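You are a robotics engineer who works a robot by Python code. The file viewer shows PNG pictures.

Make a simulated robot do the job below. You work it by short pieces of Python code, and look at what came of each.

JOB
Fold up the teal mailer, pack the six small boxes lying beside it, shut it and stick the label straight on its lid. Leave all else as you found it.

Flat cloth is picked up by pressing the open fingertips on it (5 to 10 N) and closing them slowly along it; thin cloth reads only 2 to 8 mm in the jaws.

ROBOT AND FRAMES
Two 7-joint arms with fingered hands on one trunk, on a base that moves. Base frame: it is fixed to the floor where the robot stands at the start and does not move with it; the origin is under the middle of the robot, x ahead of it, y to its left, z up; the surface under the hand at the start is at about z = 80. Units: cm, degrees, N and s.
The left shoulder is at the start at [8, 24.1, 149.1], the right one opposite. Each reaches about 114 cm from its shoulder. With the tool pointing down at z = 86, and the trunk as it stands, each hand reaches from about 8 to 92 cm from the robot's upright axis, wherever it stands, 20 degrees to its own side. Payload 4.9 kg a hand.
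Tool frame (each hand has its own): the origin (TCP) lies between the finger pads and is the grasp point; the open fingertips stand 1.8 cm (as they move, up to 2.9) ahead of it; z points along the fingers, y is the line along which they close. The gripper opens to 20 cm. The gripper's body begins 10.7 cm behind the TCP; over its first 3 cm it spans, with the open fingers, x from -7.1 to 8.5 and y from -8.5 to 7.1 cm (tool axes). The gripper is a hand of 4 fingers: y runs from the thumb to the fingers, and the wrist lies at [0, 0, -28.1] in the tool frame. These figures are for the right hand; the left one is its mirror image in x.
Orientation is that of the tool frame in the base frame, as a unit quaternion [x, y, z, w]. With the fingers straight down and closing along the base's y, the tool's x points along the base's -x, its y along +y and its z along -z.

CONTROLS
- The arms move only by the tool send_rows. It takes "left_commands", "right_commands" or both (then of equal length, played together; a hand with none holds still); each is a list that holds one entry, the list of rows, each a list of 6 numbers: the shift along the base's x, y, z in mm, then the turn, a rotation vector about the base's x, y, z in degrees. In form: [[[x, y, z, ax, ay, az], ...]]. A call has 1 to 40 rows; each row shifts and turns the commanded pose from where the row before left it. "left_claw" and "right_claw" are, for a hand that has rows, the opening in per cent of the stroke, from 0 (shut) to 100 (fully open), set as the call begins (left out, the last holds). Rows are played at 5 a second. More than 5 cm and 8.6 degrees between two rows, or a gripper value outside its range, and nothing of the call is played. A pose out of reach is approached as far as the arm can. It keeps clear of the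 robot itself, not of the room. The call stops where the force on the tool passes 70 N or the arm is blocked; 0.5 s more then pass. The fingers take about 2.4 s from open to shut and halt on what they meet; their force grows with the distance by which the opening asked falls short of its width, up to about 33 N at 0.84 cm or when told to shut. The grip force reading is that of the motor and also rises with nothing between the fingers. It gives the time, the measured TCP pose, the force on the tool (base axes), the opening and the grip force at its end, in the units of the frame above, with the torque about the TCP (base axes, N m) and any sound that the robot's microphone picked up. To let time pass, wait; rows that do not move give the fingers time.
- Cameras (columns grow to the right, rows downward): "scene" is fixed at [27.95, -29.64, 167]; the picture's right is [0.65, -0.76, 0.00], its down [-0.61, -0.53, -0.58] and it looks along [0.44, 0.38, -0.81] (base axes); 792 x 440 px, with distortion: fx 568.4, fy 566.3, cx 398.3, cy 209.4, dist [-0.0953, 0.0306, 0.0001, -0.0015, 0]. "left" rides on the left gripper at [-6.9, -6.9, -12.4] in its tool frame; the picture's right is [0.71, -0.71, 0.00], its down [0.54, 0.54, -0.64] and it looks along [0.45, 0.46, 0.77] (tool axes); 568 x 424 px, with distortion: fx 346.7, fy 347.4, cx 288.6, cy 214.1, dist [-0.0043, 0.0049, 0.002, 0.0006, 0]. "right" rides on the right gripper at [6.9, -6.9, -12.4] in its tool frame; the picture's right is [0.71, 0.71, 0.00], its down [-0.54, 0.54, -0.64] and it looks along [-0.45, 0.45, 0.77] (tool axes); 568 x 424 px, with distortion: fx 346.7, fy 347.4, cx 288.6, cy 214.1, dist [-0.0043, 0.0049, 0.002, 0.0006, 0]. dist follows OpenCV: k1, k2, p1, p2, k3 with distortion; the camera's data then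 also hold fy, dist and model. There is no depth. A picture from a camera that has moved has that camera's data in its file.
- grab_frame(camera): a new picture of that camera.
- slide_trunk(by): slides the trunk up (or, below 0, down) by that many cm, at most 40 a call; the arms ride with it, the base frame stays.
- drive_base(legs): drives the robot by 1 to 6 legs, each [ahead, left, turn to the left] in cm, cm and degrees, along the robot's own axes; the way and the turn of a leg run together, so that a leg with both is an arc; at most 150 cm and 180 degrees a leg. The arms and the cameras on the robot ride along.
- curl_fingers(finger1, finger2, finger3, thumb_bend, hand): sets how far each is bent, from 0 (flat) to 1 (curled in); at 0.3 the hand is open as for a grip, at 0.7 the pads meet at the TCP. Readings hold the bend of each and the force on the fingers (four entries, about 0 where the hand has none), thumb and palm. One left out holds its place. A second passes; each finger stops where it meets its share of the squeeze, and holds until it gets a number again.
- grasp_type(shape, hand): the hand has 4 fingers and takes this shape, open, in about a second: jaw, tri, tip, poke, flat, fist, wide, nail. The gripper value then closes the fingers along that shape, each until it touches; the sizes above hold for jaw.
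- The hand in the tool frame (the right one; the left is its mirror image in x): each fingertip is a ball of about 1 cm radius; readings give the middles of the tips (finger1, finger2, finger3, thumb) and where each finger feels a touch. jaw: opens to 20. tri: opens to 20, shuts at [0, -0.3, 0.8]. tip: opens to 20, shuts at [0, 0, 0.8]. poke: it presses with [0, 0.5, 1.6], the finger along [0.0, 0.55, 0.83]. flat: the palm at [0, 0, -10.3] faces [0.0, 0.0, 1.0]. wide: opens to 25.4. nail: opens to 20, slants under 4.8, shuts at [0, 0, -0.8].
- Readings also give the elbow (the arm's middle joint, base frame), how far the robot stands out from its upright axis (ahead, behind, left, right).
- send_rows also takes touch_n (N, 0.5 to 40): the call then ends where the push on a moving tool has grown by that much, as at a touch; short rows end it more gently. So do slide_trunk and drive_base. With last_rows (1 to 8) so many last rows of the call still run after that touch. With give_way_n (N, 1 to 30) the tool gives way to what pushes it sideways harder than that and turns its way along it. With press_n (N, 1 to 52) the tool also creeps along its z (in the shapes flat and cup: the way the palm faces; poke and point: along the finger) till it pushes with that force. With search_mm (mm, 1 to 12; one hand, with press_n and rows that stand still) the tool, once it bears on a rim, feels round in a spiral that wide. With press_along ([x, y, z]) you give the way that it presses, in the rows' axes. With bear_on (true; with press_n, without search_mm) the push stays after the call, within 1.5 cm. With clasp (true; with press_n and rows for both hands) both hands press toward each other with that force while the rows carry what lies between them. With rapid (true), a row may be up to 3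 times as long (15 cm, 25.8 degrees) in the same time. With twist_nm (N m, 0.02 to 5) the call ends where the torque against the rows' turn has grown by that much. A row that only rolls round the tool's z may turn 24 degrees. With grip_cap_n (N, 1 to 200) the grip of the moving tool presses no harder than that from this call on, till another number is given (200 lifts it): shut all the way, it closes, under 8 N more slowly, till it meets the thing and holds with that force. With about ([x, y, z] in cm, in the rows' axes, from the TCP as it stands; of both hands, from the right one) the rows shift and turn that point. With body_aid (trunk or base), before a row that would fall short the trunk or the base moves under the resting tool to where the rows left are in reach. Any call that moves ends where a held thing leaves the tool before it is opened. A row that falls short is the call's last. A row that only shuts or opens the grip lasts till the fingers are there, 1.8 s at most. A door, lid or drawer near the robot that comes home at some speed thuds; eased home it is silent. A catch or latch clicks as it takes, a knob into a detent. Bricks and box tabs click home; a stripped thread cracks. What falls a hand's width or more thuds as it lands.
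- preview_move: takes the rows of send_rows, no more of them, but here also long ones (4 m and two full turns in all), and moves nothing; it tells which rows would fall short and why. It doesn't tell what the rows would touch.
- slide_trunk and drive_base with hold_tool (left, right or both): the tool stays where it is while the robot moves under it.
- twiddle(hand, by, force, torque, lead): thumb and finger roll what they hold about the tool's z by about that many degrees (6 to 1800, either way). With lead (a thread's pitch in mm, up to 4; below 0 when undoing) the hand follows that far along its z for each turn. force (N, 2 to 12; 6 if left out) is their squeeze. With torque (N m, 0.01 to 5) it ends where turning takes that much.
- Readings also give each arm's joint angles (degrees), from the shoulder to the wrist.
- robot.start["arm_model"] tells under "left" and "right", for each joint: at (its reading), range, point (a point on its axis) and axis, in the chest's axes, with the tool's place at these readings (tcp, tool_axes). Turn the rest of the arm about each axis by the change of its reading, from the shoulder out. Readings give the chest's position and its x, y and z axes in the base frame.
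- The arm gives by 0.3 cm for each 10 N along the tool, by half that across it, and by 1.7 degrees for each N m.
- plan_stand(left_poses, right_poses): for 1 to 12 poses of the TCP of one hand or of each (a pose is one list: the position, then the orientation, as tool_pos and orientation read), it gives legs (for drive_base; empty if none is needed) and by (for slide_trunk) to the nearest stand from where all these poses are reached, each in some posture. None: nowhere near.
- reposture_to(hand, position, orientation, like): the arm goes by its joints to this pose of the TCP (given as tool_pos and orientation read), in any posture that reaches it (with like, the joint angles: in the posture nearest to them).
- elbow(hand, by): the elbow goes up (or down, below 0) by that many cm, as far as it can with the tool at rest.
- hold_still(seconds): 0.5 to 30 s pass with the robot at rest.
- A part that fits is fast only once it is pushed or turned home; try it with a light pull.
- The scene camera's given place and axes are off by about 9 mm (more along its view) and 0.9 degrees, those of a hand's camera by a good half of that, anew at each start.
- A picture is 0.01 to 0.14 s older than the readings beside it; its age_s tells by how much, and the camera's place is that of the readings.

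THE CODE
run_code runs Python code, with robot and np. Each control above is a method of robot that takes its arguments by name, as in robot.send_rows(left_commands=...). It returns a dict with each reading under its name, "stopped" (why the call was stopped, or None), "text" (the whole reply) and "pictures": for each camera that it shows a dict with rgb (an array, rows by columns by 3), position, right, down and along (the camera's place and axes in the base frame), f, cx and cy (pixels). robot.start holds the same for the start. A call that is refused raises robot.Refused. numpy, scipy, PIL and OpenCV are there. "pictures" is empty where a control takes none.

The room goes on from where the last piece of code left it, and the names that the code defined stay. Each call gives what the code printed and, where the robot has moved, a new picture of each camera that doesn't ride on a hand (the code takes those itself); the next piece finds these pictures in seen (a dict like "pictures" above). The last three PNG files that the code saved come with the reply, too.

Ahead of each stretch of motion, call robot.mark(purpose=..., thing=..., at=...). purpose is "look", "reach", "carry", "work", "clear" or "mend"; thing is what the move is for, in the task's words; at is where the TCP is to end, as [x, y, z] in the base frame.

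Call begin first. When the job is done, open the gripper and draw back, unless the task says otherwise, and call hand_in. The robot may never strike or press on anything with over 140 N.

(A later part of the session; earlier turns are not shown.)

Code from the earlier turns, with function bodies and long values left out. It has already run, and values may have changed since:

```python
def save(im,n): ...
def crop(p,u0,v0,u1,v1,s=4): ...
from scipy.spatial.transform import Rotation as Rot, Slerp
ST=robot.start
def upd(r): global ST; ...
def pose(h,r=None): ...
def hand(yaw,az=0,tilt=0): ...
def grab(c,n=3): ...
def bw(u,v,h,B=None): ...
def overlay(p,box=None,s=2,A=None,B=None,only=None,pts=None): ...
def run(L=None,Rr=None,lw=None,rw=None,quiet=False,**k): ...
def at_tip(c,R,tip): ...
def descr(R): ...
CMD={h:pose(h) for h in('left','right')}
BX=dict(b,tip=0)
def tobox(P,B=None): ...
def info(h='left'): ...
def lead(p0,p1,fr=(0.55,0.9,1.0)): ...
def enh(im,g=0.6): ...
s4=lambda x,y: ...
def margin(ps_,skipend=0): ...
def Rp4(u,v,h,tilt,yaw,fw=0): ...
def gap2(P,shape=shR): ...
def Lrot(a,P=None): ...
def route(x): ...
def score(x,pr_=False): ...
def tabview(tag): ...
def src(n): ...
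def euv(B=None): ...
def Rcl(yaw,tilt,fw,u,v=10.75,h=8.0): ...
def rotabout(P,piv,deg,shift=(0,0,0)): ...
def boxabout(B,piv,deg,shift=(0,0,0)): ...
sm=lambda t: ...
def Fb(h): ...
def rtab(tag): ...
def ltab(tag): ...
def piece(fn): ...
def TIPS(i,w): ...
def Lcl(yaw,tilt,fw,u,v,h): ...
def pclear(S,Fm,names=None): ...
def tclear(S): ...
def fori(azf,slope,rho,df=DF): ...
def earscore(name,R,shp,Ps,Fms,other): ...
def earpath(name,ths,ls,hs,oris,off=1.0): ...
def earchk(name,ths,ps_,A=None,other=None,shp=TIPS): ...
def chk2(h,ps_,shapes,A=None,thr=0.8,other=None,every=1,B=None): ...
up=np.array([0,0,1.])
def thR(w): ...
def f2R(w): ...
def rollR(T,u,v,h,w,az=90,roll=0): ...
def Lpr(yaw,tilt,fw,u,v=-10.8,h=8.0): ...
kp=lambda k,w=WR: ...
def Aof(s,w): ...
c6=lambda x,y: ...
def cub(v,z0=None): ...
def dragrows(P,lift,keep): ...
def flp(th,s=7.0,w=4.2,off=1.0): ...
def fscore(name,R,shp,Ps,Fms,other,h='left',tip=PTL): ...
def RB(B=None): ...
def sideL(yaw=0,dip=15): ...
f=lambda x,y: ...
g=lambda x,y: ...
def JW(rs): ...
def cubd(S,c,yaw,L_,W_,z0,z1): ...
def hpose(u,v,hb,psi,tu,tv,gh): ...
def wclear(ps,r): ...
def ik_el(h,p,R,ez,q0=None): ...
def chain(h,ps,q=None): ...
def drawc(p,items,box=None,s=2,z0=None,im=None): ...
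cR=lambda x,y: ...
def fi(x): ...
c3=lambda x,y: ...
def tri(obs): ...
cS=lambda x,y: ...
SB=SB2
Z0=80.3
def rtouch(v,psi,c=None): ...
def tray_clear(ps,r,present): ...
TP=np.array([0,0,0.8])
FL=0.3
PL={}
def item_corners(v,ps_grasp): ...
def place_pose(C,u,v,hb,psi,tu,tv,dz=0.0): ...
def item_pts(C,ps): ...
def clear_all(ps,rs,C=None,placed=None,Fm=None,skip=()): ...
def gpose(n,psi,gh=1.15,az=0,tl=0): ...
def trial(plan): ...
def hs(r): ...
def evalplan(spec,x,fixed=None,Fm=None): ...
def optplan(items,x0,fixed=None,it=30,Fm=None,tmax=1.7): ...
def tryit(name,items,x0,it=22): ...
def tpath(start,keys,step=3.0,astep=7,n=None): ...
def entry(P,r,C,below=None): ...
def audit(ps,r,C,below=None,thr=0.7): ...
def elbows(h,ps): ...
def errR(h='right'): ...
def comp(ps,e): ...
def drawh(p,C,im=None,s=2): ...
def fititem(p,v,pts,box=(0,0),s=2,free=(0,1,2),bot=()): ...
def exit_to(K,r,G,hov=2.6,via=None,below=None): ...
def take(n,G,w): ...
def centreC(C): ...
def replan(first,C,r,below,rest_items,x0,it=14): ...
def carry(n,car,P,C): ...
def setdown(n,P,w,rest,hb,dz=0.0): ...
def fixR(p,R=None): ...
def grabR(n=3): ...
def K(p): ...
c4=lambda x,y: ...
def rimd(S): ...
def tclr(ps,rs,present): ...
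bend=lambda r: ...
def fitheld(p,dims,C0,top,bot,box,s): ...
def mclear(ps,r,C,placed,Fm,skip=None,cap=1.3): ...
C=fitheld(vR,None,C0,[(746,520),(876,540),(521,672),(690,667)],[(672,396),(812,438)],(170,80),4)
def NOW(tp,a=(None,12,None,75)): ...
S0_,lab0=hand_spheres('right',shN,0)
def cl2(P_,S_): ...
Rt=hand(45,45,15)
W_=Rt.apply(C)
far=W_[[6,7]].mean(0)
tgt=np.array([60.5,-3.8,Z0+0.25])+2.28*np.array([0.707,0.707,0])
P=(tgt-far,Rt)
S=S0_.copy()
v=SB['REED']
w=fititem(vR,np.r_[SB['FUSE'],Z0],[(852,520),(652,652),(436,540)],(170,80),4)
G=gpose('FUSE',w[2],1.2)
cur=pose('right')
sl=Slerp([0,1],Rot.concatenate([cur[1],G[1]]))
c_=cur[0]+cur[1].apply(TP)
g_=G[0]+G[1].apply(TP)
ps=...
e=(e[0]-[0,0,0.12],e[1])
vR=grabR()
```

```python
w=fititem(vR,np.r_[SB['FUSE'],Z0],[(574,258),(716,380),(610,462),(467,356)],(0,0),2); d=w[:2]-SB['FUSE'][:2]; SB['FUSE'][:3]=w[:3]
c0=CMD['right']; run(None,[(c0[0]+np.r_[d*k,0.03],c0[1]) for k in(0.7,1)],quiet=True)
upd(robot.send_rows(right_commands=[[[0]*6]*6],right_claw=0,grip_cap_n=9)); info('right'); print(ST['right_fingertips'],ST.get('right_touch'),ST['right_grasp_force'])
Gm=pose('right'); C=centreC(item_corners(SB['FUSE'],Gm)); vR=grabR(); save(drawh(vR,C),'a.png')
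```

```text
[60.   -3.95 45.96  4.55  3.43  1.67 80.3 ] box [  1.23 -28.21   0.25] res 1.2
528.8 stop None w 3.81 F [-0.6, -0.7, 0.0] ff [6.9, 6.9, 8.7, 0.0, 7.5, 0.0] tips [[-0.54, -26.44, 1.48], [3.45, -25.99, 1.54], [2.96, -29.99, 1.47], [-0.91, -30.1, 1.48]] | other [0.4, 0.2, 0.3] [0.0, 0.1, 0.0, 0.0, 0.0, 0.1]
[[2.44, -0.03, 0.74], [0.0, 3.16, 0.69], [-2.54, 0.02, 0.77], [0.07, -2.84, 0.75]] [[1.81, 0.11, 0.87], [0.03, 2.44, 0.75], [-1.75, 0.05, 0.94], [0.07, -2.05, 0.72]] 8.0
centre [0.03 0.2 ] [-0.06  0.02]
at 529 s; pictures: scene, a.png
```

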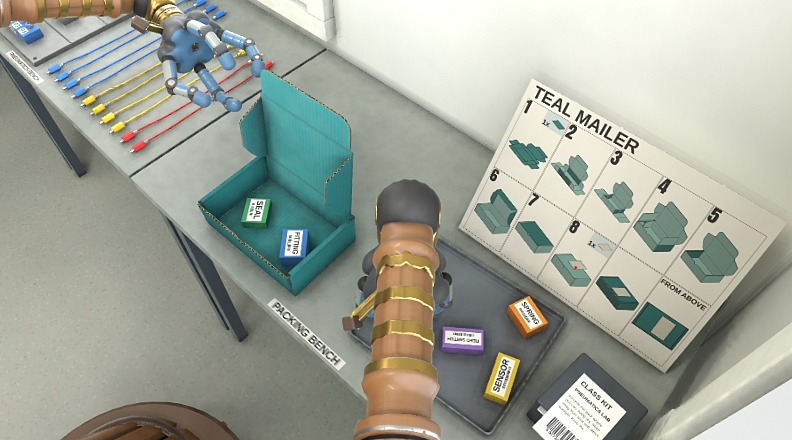

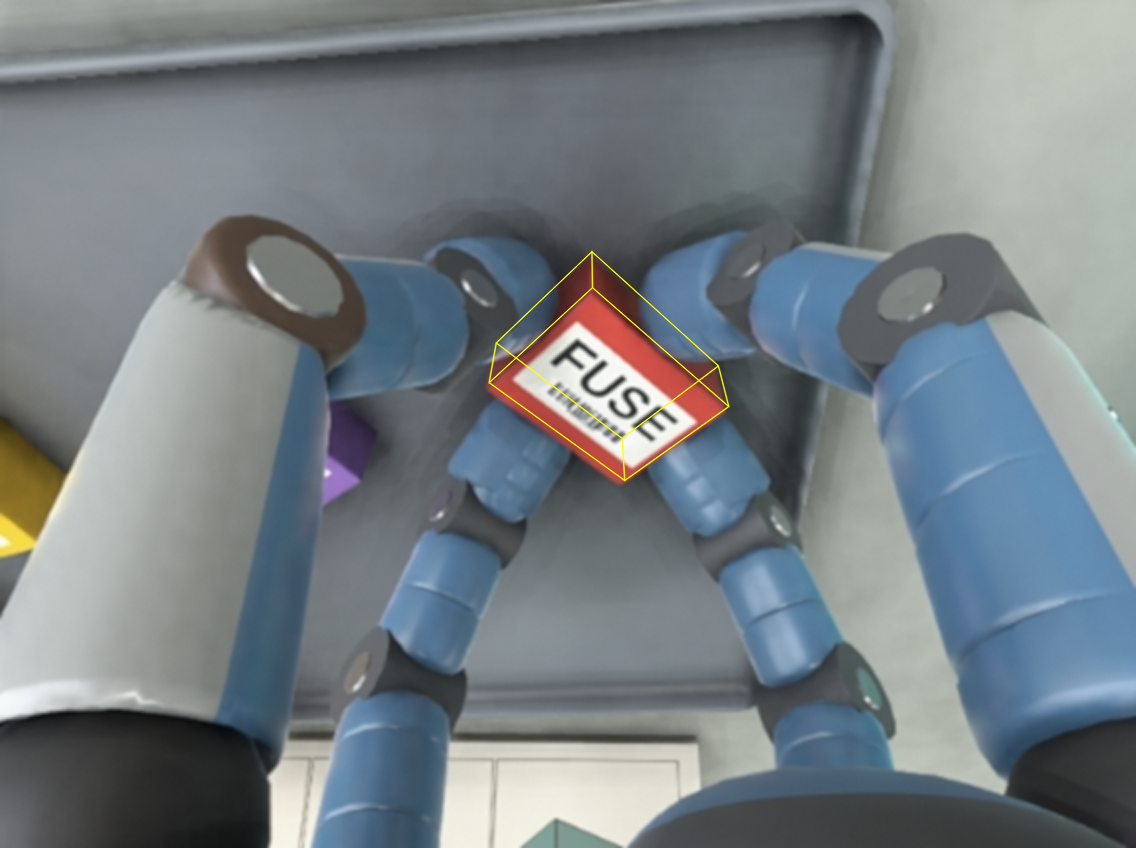

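```python
SB['FUSE'][3:5]=4.5,3.5; PL['SEAL'][5]=1.8
REST=[('REED',-9.2,1.2,None),('SENSOR',18.6,1.4,'FITTING'),('SPRING',69.5,1.35,'FUSE')]
X=replan('FUSE',C,3.6,'SEAL',REST,[(-0.4,5.3,-3,0,10),(-0.65,0.2,0,0,0),(-0.8,-4.7,0,0,-10),(-0.4,4.8,0,0,8)],it=18)
u,v,pp,tu,tv=X[0]; hb=FL+1.8; P,rest=place_pose(C,u,v,hb,45+pp,tu,tv); print(clear_all(P,3.6,C,skip=('SEAL',)),clear_all(P,3.6))
KV=entry(P,3.4,C,'SEAL'); cur=pose('right'); car=tpath(cur,[(cur[0]+up*3.8+[-1.0,0.5,0],cur[1])]+KV[:-1],step=3.0); audit([cur]+car,3.3,C,'SEAL'); elbows('right',car)
```

```text
clear 0.24 [[-0.7, 5.1, -2.7, 0.2, 6.2], [-0.7, 0.3, 2.0, 0.6, 1.6], [-0.9, -4.5, 4.0, -0.1, -6.7], [-0.4, 4.4, -2.5, -0.1, 4.4]]
{'dustL:f2.0': 0.01, 'r2L:f1.1': 0.71, 'r1L:f1.1': 0.71, 'front:f4.1': 1.16} {'dustL:f2.0': 0.01, 'SEAL:f2.2': 0.69, 'r2L:f1.1': 0.71, 'r1L:f1.1': 0.71}
  rows 18 tight []
  elbow min y -28.6 q6 -102 ik 0.0
at 529 s; pictures: none, as the robot has not moved
```

```python
P,rest=place_pose(C,-0.65,5.25,hb,42,0.2,10.5); print(clear_all(P,3.6))
KV=entry(P,3.4,C,'SEAL'); car=tpath(cur,[(cur[0]+up*3.8+[-1.0,0.5,0],cur[1])]+KV[:-1],step=3.0); audit([cur]+car,3.3,C,'SEAL')
vR=carry('FUSE',car,P,C)
if min(ST['right_finger forces'][1],ST['right_finger forces'][4])>2 and np.linalg.norm(ST['right_wrist_force'])<2.5:
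    save(drawh(vR,C,drawc(vR,PL.values(),None,2,im=overlay(vR,None,2))),'c.png')
    vR=setdown('FUSE',P,5.2,rest,hb,-0.15)
```

```text
{'dustL:f2.0': 0.32, 'front:f4.0': 1.02, 'r2L:f1.1': 1.02, 'r1L:f1.1': 1.02}
  rows 18 tight []
532.8 stop None w 3.85 F [0.4, -0.9, -0.1] ff [7.3, 7.9, 8.0, 0.0, 7.5, 0.1] tips [[-2.5, 6.56, 5.77], [1.49, 6.79, 5.91], [0.77, 2.99, 5.03], [-2.92, 2.83, 5.1]] | other [0.4, 0.0, -0.5] [0.0, 0.1, 0.0, 0.0, 0.0, 0.0]
[33.27, -10.64, 112.39] [-0.1   0.14  0.05]
533.7 stop None w 3.88 F [-0.2, 0.6, 2.3] ff [7.8, 8.4, 8.8, 0.0, 8.0, 0.1] tips [[-2.28, 6.4, 4.15], [1.62, 6.65, 4.34], [0.94, 2.87, 3.56], [-2.71, 2.68, 3.46]] | other [-0.8, 0.3, 0.6] [0.0, 0.0, 0.1, 0.0, 0.0, 0.0]
[ 0.14 -0.26  0.01]
535.1 stop None w 5.3 F [-0.6, -0.2, 0.3] ff [0.1, 0.0, 0.0, 0.0, 0.1, 0.1] tips [[-2.98, 7.15, 3.99], [2.17, 7.04, 4.01], [1.76, 2.0, 3.1], [-3.25, 2.4, 3.17]] | other [-0.6, -0.3, 0.2] [0.0, 0.0, 0.0, 0.0, 0.0, 0.1]
at 535 s; pictures: scene, c.png, a.png, b.png
```

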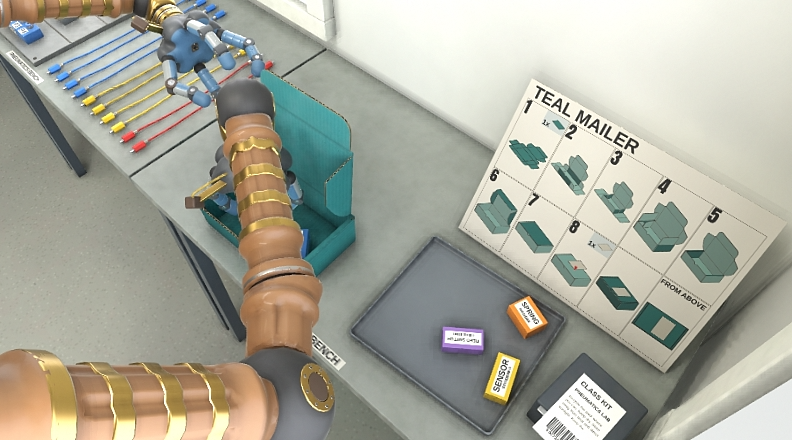

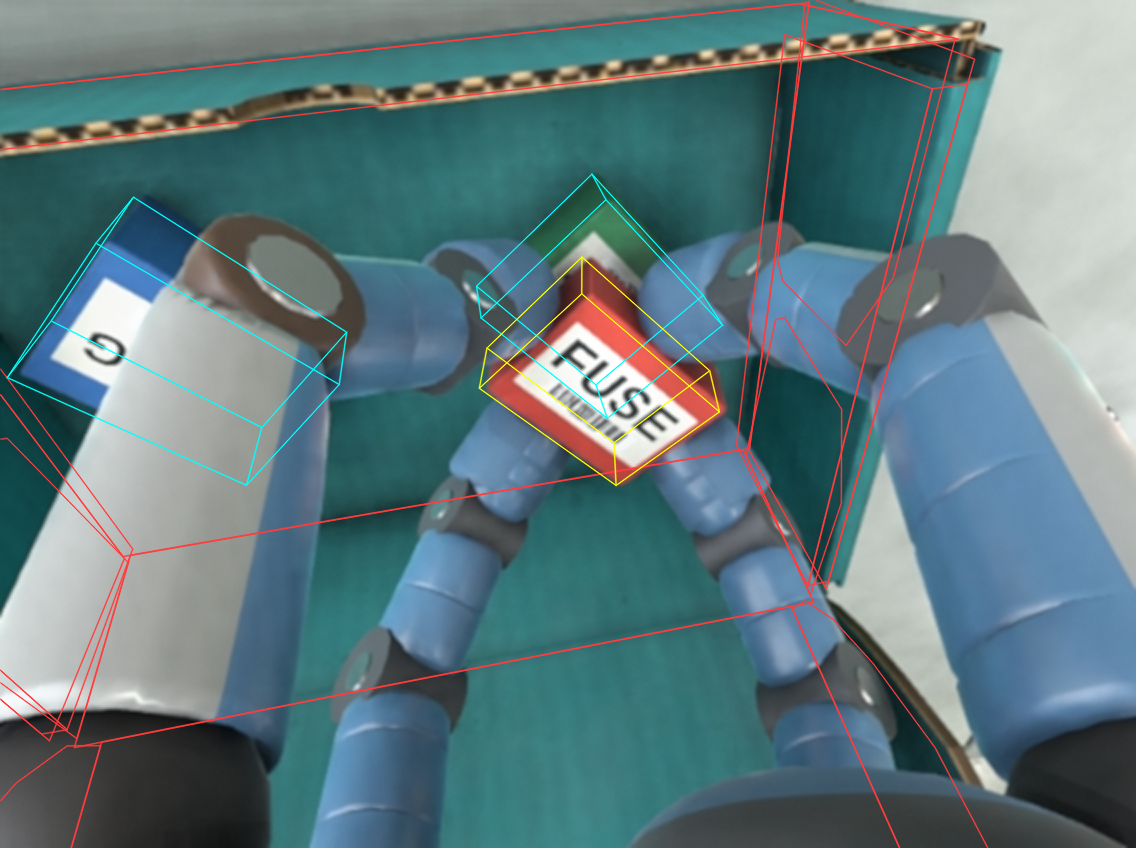

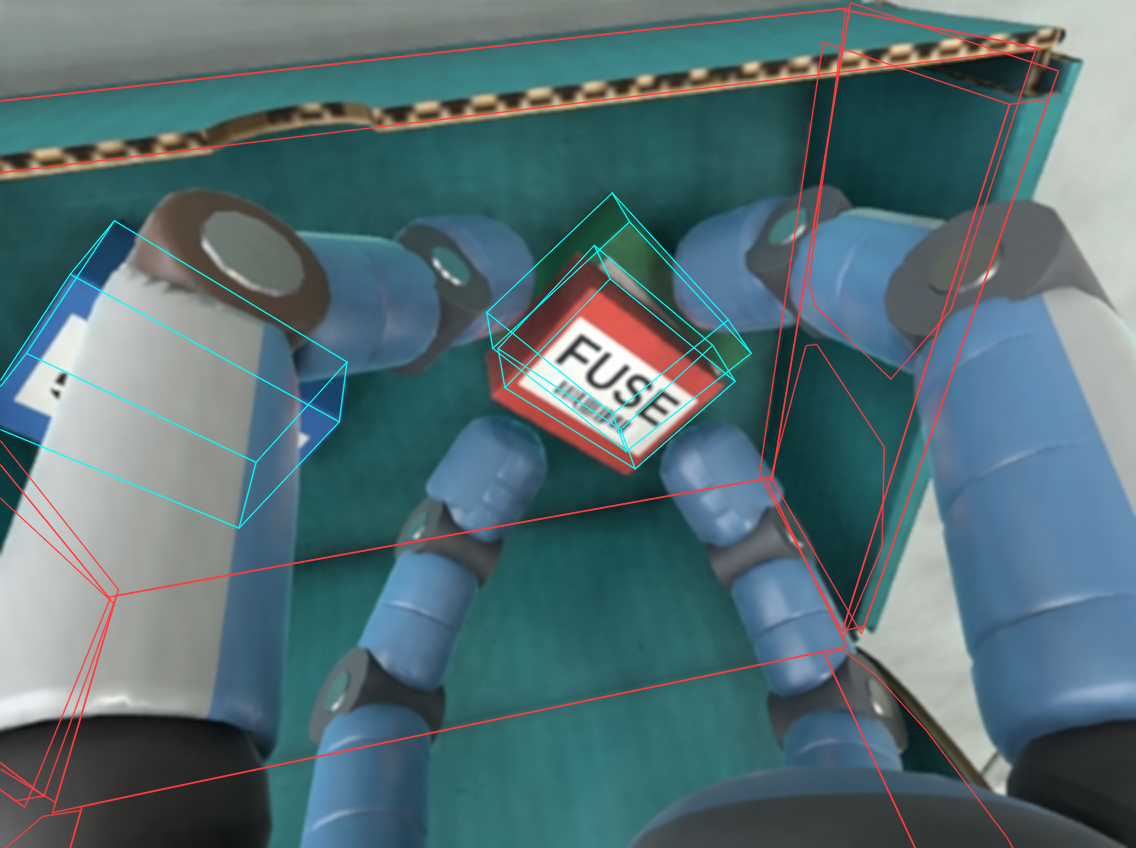

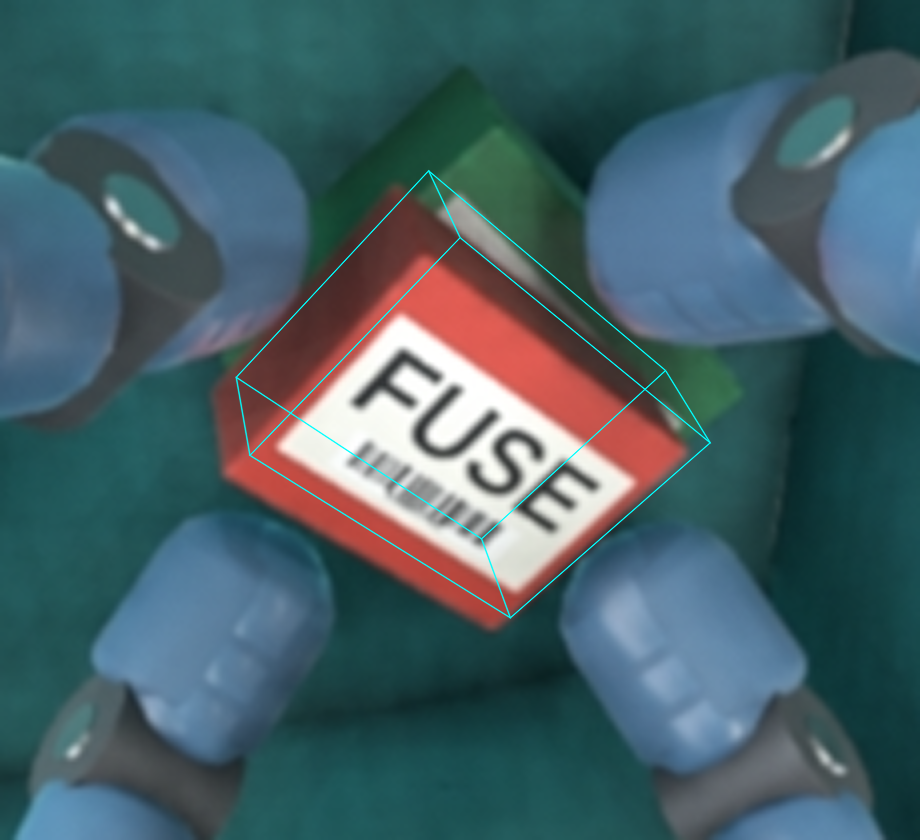

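```python
PL['FUSE']=fititem(fixR(vR),PL['FUSE'],[(427,254),(688,452),(496,632),(222,470)],(190,80),4,(0,1,2),bot=[(397,184)])
G=gpose('REED',SB['REED'][2]+45,1.22); print(tclr(G,[4.4]*4,['SENSOR','SPRING'])); ps=exit_to(KV,3.65,G,below=None)
assert min(x[2][1] for x in chain('right',ps))>-35
robot.mark(purpose='reach',thing='REED SWITCH box',at=[round(float(x),1) for x in G[0]])
r=run(None,comp(ps,errR()),quiet=True); info('right'); print(ST['right_elbow'],pose('right')[0]-ps[-1][0])
vR=grabR(); vS=grab('scene',3); save(drawc(vR,[SB[n] for n in SB if n not in PL],None,2),'a.png'); save(drawc(vS,PL.values(),(190,150,370,300),6,im=overlay(vS,(190,150,370,300),6)),'b.png')
```

```text
[57.7  29.04 45.26  4.5   3.5   1.67 82.15] box [-0.42  4.82  2.1 ] res 1.1
{'SENSOR:f3.1': -0.05}
  rows 21 tight [(0, 0.47), (0, 0.66)]
  elbow min y -25.9 q6 -101 ik 0.0
539.5 stop None w 5.27 F [-0.2, -0.2, -0.3] ff [0.1, 0.0, 0.1, 0.0, 0.0, 0.0] tips [[4.7, -34.34, 4.17], [7.65, -38.55, 4.13], [3.46, -41.35, 4.23], [0.7, -37.15, 4.22]] | other [-0.7, -0.3, -0.1] [0.0, 0.0, 0.1, 0.1, 0.1, 0.0]
[23.24, -25.5, 113.46] [-0.05  0.13  0.08]
at 540 s; pictures: scene, a.png, b.png
```

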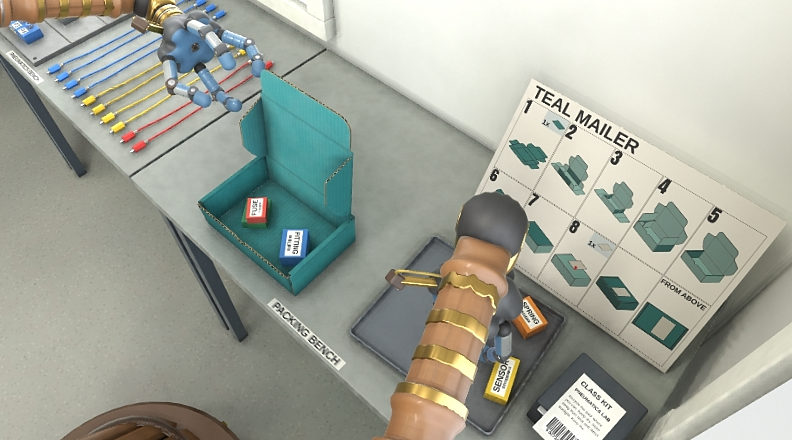

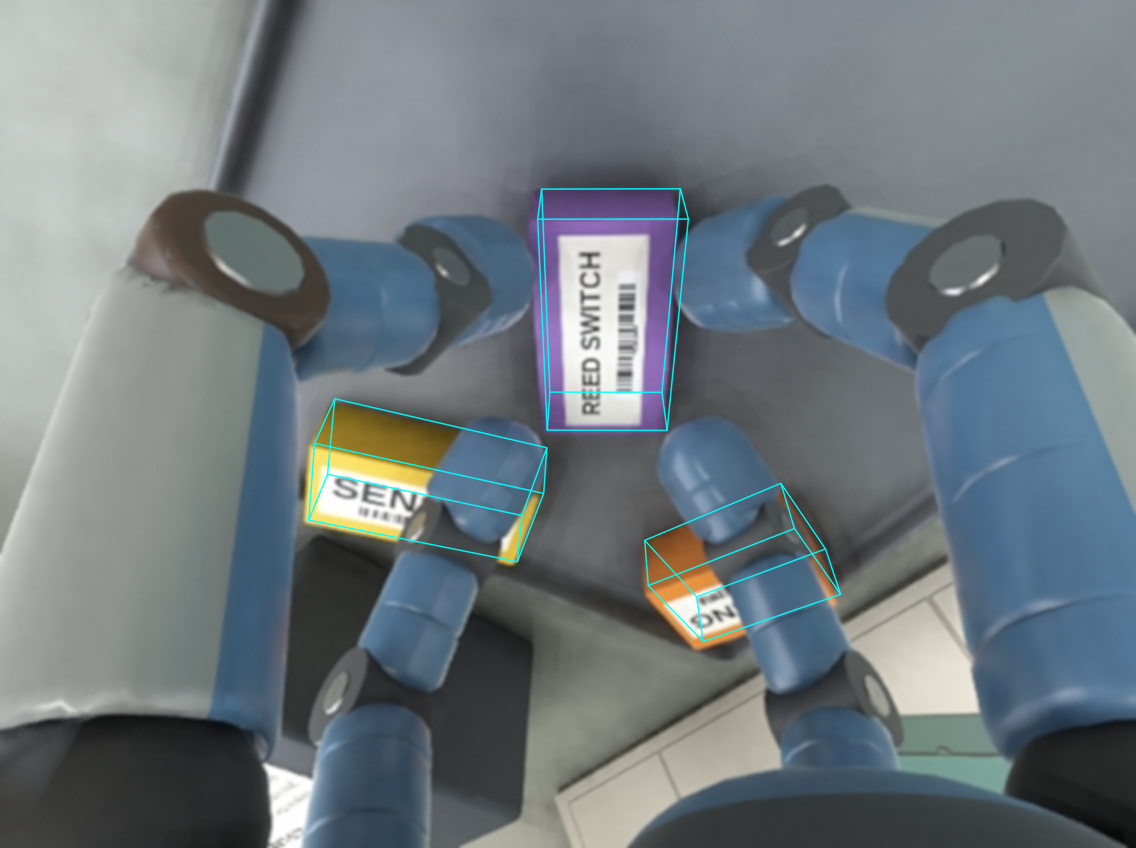

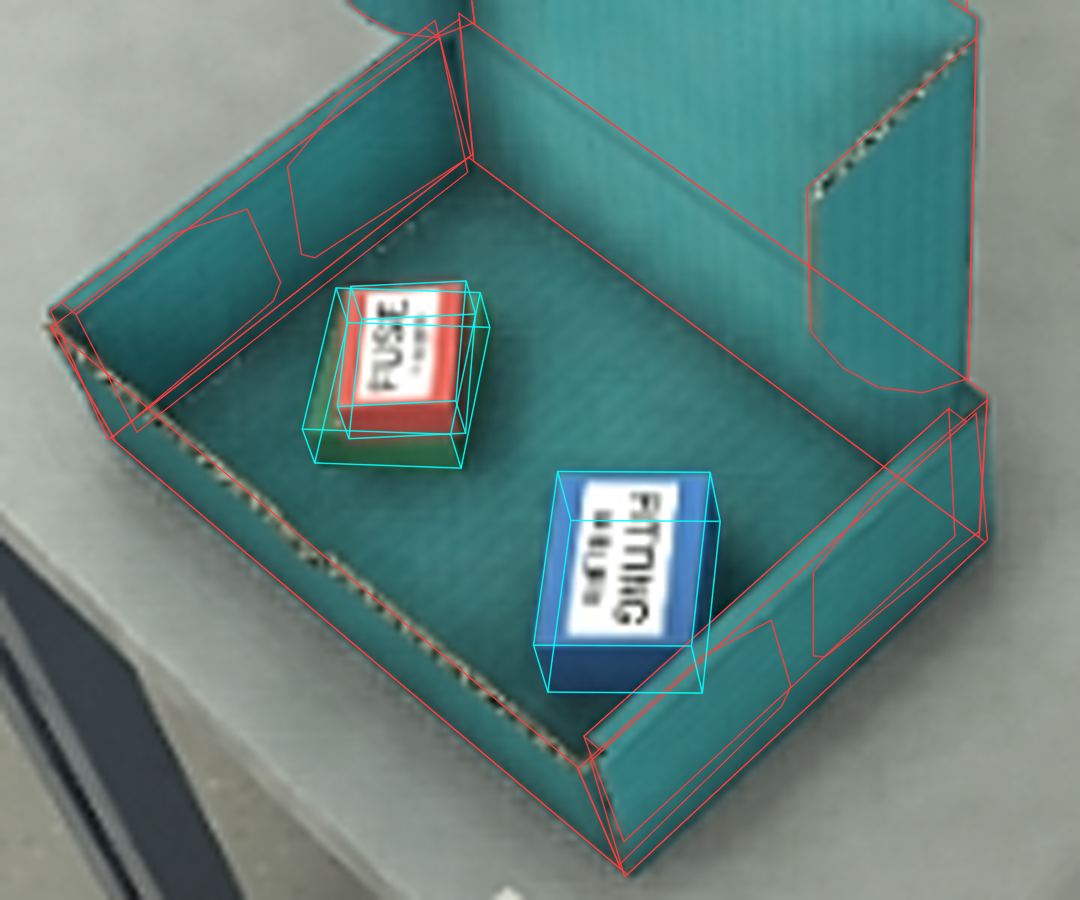

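```python
w=fititem(vR,np.r_[SB['REED'],Z0],[(529,220),(683,218),(664,434),(541,434)],(0,0),2,bot=[(535,189),(678,189)]); SB['REED'][:3]=w[:3]
G=gpose('REED',w[2]+45,1.25); a=np.radians(w[2]); G=(G[0]-0.15*np.array([np.cos(a),np.sin(a),0]),G[1]); print(tclr(G,[4.25]*4,['SENSOR','SPRING','REED']))
def take(n,G,w,cap=9):
    run(None,comp(lead(pose('right'),G,(0.3,0.75,1.0)),errR()),rw=w,quiet=True); info('right'); print(pose('right')[0]-G[0])
    if max(ST['right_finger forces'])>4: print('finger contact, stop'); return
    upd(robot.send_rows(right_commands=[[[0]*6]*6],right_claw=0,grip_cap_n=cap)); info('right'); print(ST['right_fingertips'],ST.get('right_touch'),ST['right_grasp_force'])
take('REED',G,6.5,7)
Gm=pose('right'); C=item_corners(SB['REED'],Gm); vR=grabR(); save(drawh(vR,C),'a.png')
```

```text
[ 63.04 -13.75 -54.1    6.43   3.5    1.83  80.3 ] box [  4.07 -38.07   0.25] res 1.7
{'SENSOR:f3.1': 0.04, 'REED:f4.2': 0.29}
540.6 stop None w 6.62 F [0.8, 0.7, 3.4] ff [0.0, 0.0, 3.5, 0.0, 0.0, 0.0] tips [[4.81, -33.87, 1.68], [8.19, -38.82, 1.68], [3.3, -42.09, 1.75], [-0.15, -37.33, 1.54]] | other [-0.4, 0.4, -0.4] [0.0, 0.0, 0.0, 0.0, 0.0, 0.1]
[ 0.03 -0.13  0.16]
542.4 stop None w 5.4 F [-0.2, 0.0, 0.6] ff [3.6, 3.1, 4.1, 0.0, 2.7, 0.0] tips [[4.54, -34.86, 1.55], [7.11, -38.53, 1.7], [3.26, -41.19, 1.54], [0.63, -37.52, 1.69]] | other [-0.6, 1.1, 0.3] [0.0, 0.0, 0.0, 0.0, 0.1, 0.0]
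[[3.3, 0.05, 0.73], [0.15, 3.23, 0.59], [-3.16, -0.09, 0.72], [-0.01, -3.33, 0.56]] [[2.8, -0.36, 0.66], [-0.37, 2.92, 1.03], [-2.76, 0.33, 0.68], [0.42, -2.93, 0.56]] 7.2
at 542 s; pictures: scene, a.png
```

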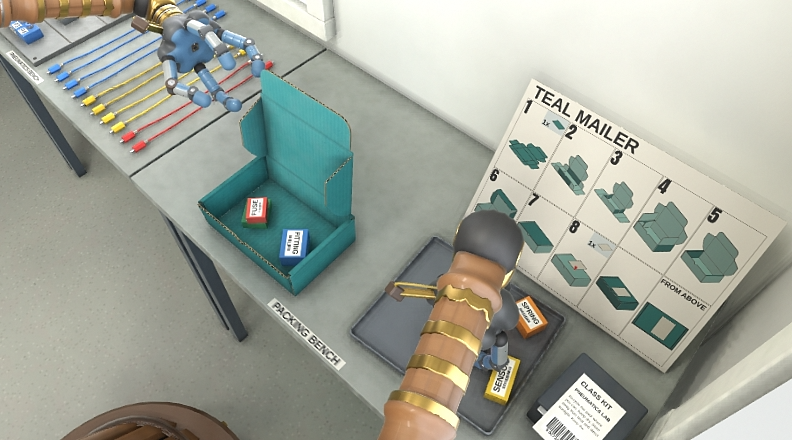

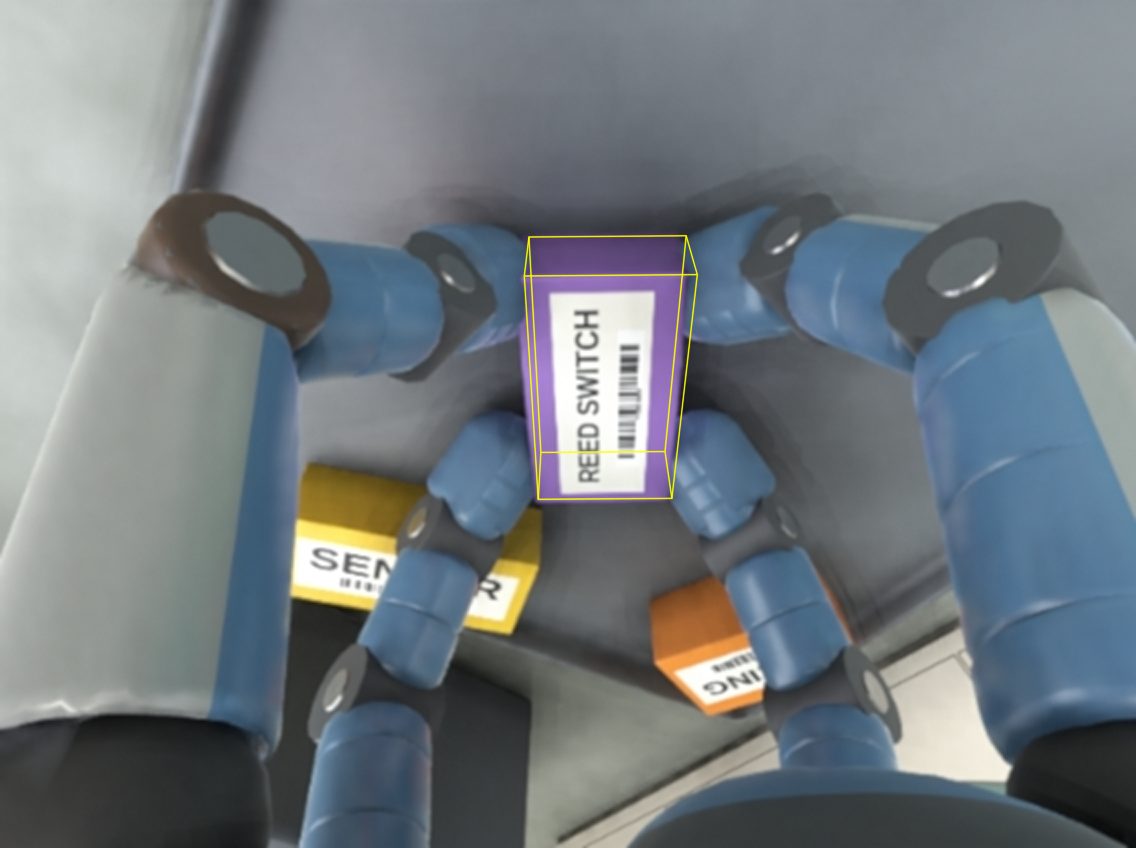

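```python
C=C-np.r_[0.07,0.07,0]
X=replan('REED',C,4.0,None,[],[(-0.65,0.2,0,0,0)],it=25)
u,v,pp,tu,tv=X[0]; P,rest=place_pose(C,u,v,FL,45+pp,tu,tv); print(clear_all(P,4.0,C))
c=tobox(P[0]+P[1].apply(TP)); R45=hand(45+BX['yaw'])
KV=[at_tip(bw(-6,-15,10.2),R45,TP),at_tip(bw(-5.6,-7.5,10.3),R45,TP),at_tip(bw(-1.4,c[1]-1.2,9.0),P[1],TP),at_tip(bw(c[0],c[1],6.3),P[1],TP),at_tip(bw(c[0],c[1],4.2),P[1],TP),P]
cur=pose('right'); car=tpath(cur,[(cur[0]+up*3.8+[-0.5,0.8,0],cur[1])]+KV[:-1],step=3.0); audit([cur]+car,3.3,C); audit(lead(KV[-2],P,(0,.25,.5,.75,1)),3.3,C); elbows('right',car)
vR=carry('REED SWITCH',car,P,C); vR=fixR(vR); save(drawh(vR,C,drawc(vR,PL.values(),None,2,im=overlay(vR,None,2))),'a.png'); print(ST['right_fingertips'])
```

```text
clear 0.08 [[-0.6, 0.2, 2.0, -0.0, 0.1]]
{'FUSE:f2.1': -0.0, 'FITTING:f4.2': 0.04, 'FUSE:item': 0.14, 'SEAL:f2.2': 0.25}
  rows 21 tight [(18, 0.3), (19, 0.14), (19, 0.14)]
  rows 5 tight [(0, 0.14), (0, 0.14), (1, 0.14), (1, 0.14), (2, 0.14), (2, 0.11), (3, 0.11), (3, 0.11)]
  elbow min y -26.6 q6 -103 ik 0.0
546.9 stop None w 5.42 F [0.4, -2.9, 8.0] ff [6.8, 5.1, 7.0, 0.1, 6.3, 0.0] tips [[-2.75, 2.39, 4.72], [1.71, 2.47, 4.86], [1.9, -2.08, 4.54], [-2.81, -2.34, 4.52]] | other [0.4, 0.0, 0.3] [0.0, 0.1, 0.1, 0.0, 0.1, 0.0]
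[35.3, -11.35, 114.03] [0.22 0.07 0.32]
[[3.17, 0.05, 0.6], [-0.03, 3.16, 0.49], [-3.28, -0.04, 0.78], [-0.01, -3.45, 0.76]]
at 547 s; pictures: scene, a.png
```

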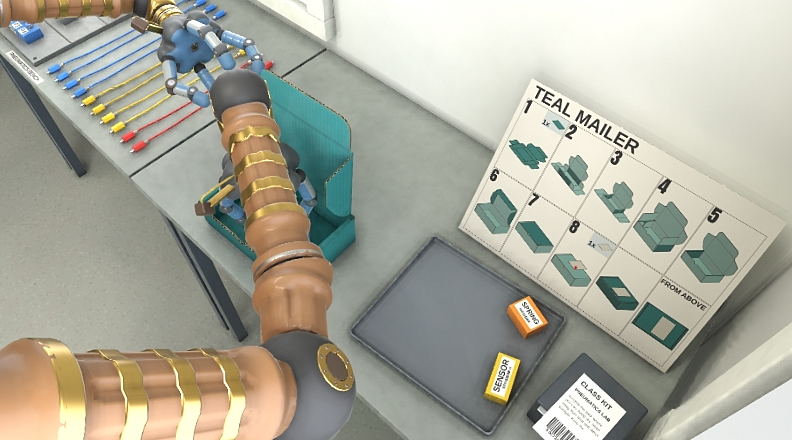

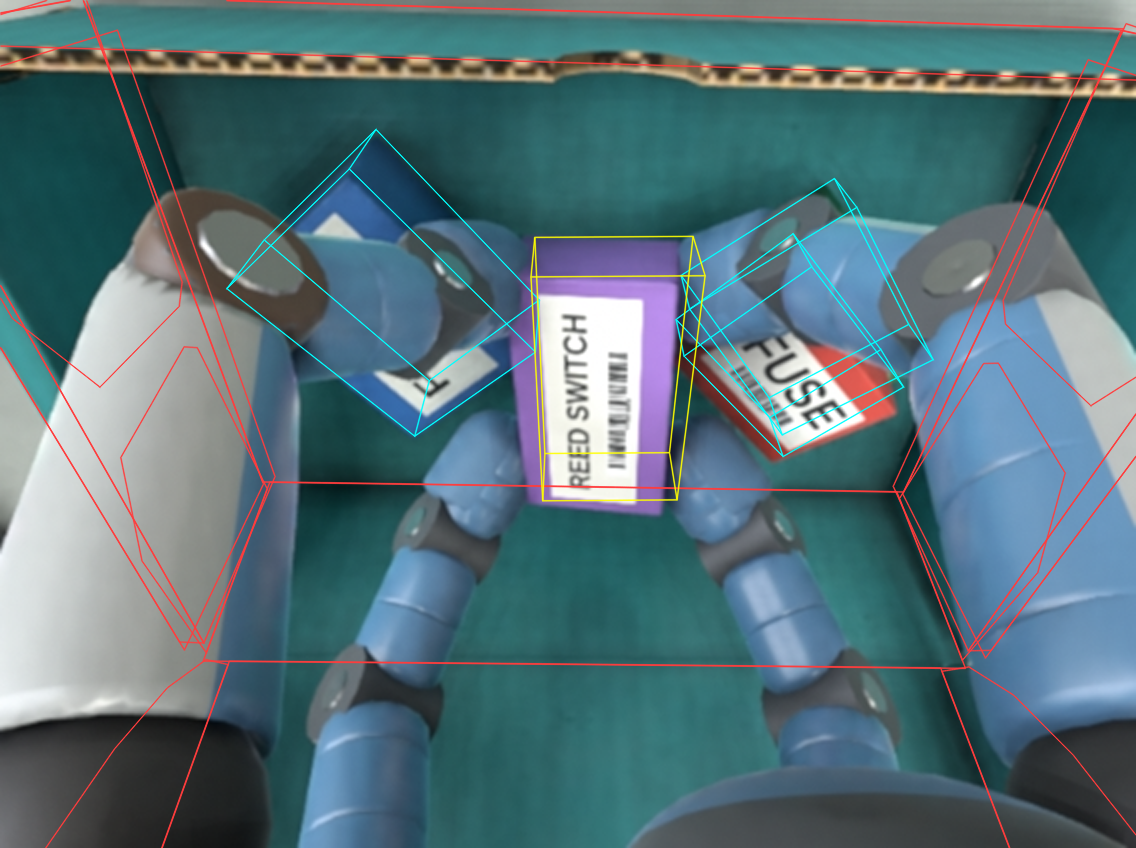

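```python
robot.mark(purpose='mend',thing='REED SWITCH box (caught on FUSE)',at=[round(float(x),1) for x in CMD['right'][0]+up*1.0])
c0=CMD['right']; run(None,[(c0[0]+up*z,c0[1]) for z in(0.6,1.0)],quiet=True); info('right'); print(ST['right_fingertips'],ST.get('right_touch'))
vR=grabR(); save(drawh(vR,C,drawc(vR,PL.values(),None,2,im=overlay(vR,None,2))),'a.png'); save(enh(crop(vR,130,50,480,290,4),0.7),'b.png')
```

```text
547.8 stop None w 5.4 F [-1.1, -0.2, 0.2] ff [5.9, 5.0, 6.1, 0.1, 4.9, 0.0] tips [[-2.95, 2.5, 5.33], [1.67, 2.82, 5.33], [1.75, -1.99, 5.22], [-2.9, -2.19, 5.42]] | other [0.4, -0.3, 0.3] [0.0, 0.1, 0.1, 0.1, 0.0, 0.0]
[[3.22, 0.05, 0.69], [0.05, 3.43, 0.71], [-3.28, -0.04, 0.78], [-0.01, -3.35, 0.56]] [[2.84, -0.39, 0.74], [-0.42, 2.88, 0.72], [-2.75, 0.24, 0.64], [0.41, -3.04, 0.57]]
at 548 s; pictures: scene, a.png, b.png
```

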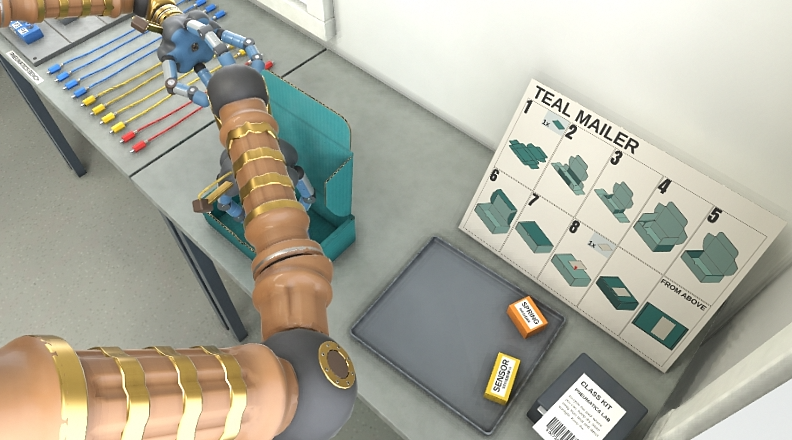

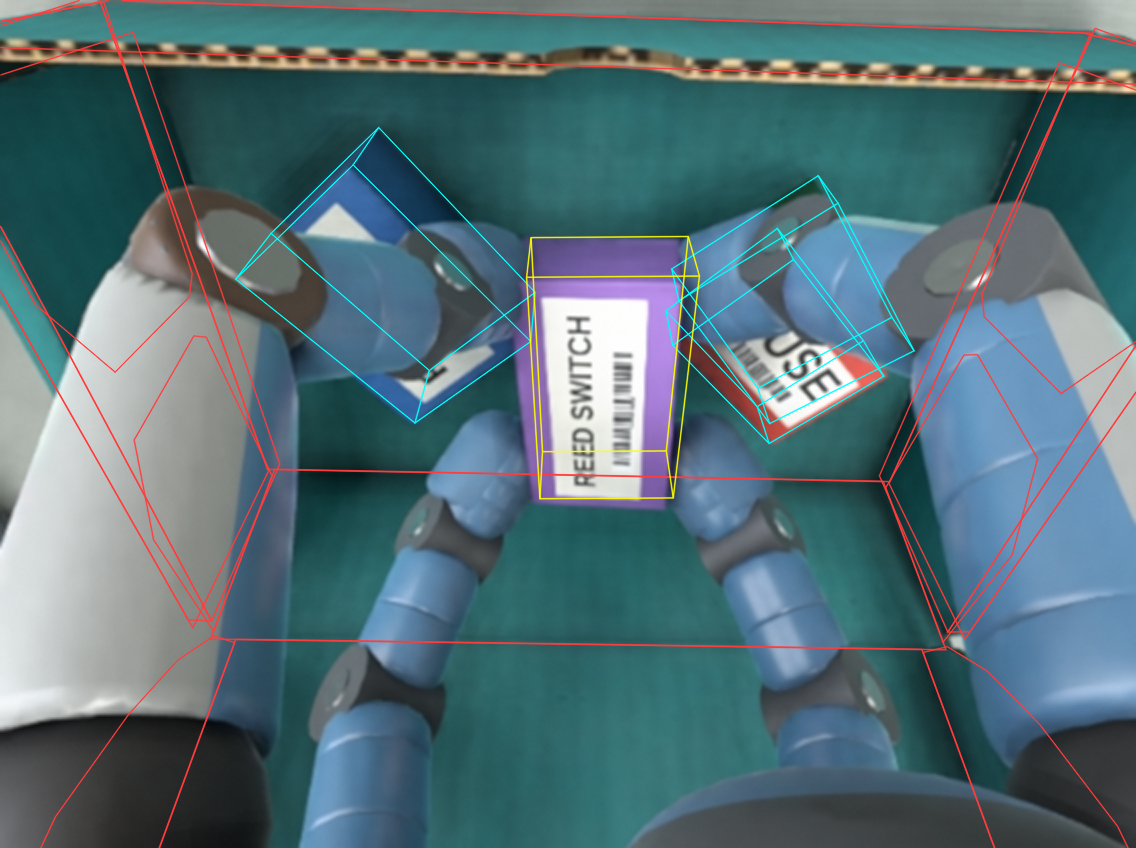

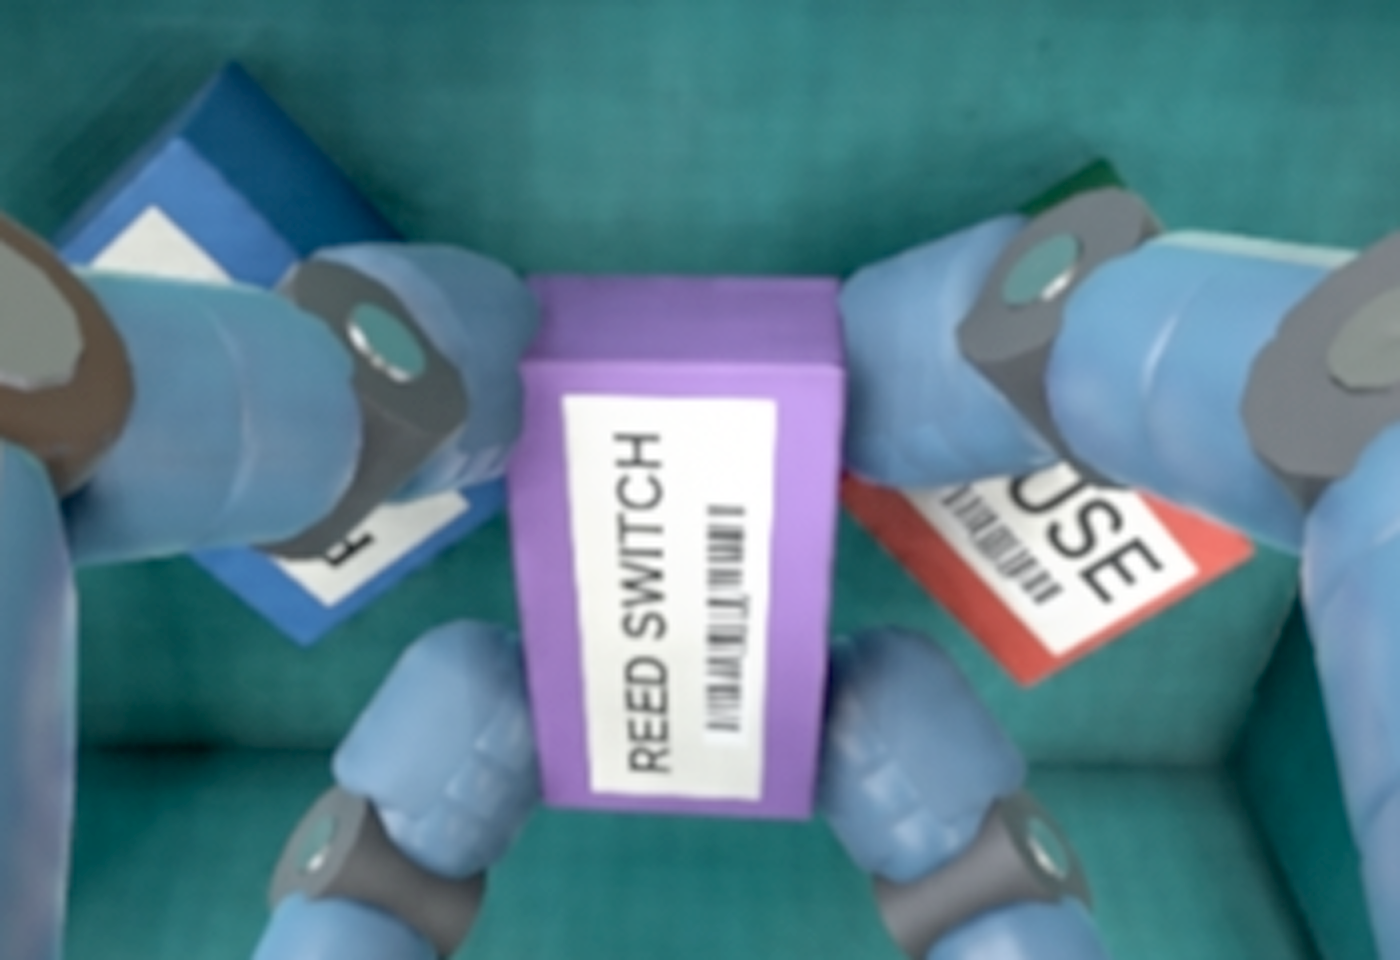

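```python
C=fitheld(vR,None,C,[(518,363),(846,367),(812,820),(545,805)],[(531,277),(838,280)],(130,50),4)
PL['FUSE']=fititem(vR,PL['FUSE'],[(1255,548),(1026,690)],(130,50),4)
PL['FITTING']=fititem(vR,PL['FITTING'],[(180,140),(303,646)],(130,50),4,bot=[(232,60)])
cur=pose('right'); print('REED',tobox(cur[1].apply(C)+cur[0]).round(2).tolist())
for n in PL: print(n,tobox(cub(PL[n],PL[n][6])[0]).round(2).tolist())
```

```text
[2, 3, 0, 1, 6, 7] [-0.22 -0.03 -0.04] [-3.7  1.5 -0.6] 2.2
[57.74 29.1  46.94  4.5   3.5   1.67 82.15] box [-0.38  4.88  2.1 ] res 0.4
[57.32 18.82 41.39  6.    4.5   2.62 80.35] box [-1.   -5.39  0.3 ] res 1.0
REED [[2.69, 1.99, 6.05], [2.85, -1.49, 5.83], [-3.57, -1.79, 5.65], [-3.74, 1.7, 5.88], [2.73, 2.11, 4.23], [2.9, -1.37, 4.01], [-3.52, -1.67, 3.83], [-3.69, 1.82, 4.06]]
SEAL [[0.27, 9.18, 2.1], [3.07, 5.64, 2.1], [-1.14, 2.31, 2.1], [-3.94, 5.84, 2.1]]
FITTING [[-0.17, -1.73, 2.92], [2.74, -5.16, 2.92], [-1.84, -9.04, 2.92], [-4.75, -5.61, 2.92]]
FUSE [[-0.07, 7.71, 3.77], [2.44, 5.27, 3.77], [-0.69, 2.05, 3.77], [-3.2, 4.49, 3.77]]
at 548 s; pictures: none, as the robot has not moved
```

```python
eu,ev=euv(); Cc=C.mean(0); Wc=cur[1].apply(C); ez=Wc[4:].mean(0)-Wc[:4].mean(0); ez/=np.linalg.norm(ez); ax=np.cross(ez,[0,0,-1]); Rlev=Rot.from_rotvec(ax)*cur[1]
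e_=Rlev.apply(C[0]-C[3]); Rlev=Rot.from_euler('z',(BX['yaw']+1.5)-np.degrees(np.arctan2(e_[1],e_[0])),degrees=True)*Rlev; print(descr(Rlev))
H=1.83; at=lambda u,v,hb_,R=Rlev:at_tip(bw(u,v,hb_+H/2),R,Cc)
sl=Slerp([0,1],Rot.concatenate([cur[1],Rlev]))
ps=[at(-0.45,-0.25,3.9,sl(.5)),at(-0.5,-0.45,3.45),at(-0.5,-0.35,3.2),at(-0.5,0.2,3.17),at(-0.5,0.75,3.17),at(-0.5,0.95,3.17),at(-0.5,0.6,3.17),at(-0.5,0.33,3.17)]
robot.mark(purpose='mend',thing='FUSE box (nudge it off the gap)',at=[round(float(x),1) for x in ps[-1][0]])
r=run(None,comp(ps,errR()),touch_n=4,quiet=True); info('right'); print(pose('right')[0]-ps[-1][0])
vR=grabR(); save(drawh(vR,C,drawc(vR,PL.values(),None,2,im=overlay(vR,None,2))),'a.png'); save(enh(crop(vR,130,50,480,290,4),0.7),'b.png')
```

```text
yaw 47 az -110 tilt 4
549.8 stop None w 5.4 F [0.5, -1.0, 0.0] ff [5.9, 5.0, 6.0, 0.0, 4.9, 0.1] tips [[-2.98, 2.76, 4.42], [1.65, 2.99, 4.3], [1.63, -1.82, 4.49], [-3.01, -1.92, 4.81]] | other [-0.1, 0.3, -0.5] [0.0, 0.0, 0.1, 0.1, 0.1, 0.0]
[-0.    0.02  0.04]
at 550 s; pictures: scene, a.png, b.png
```

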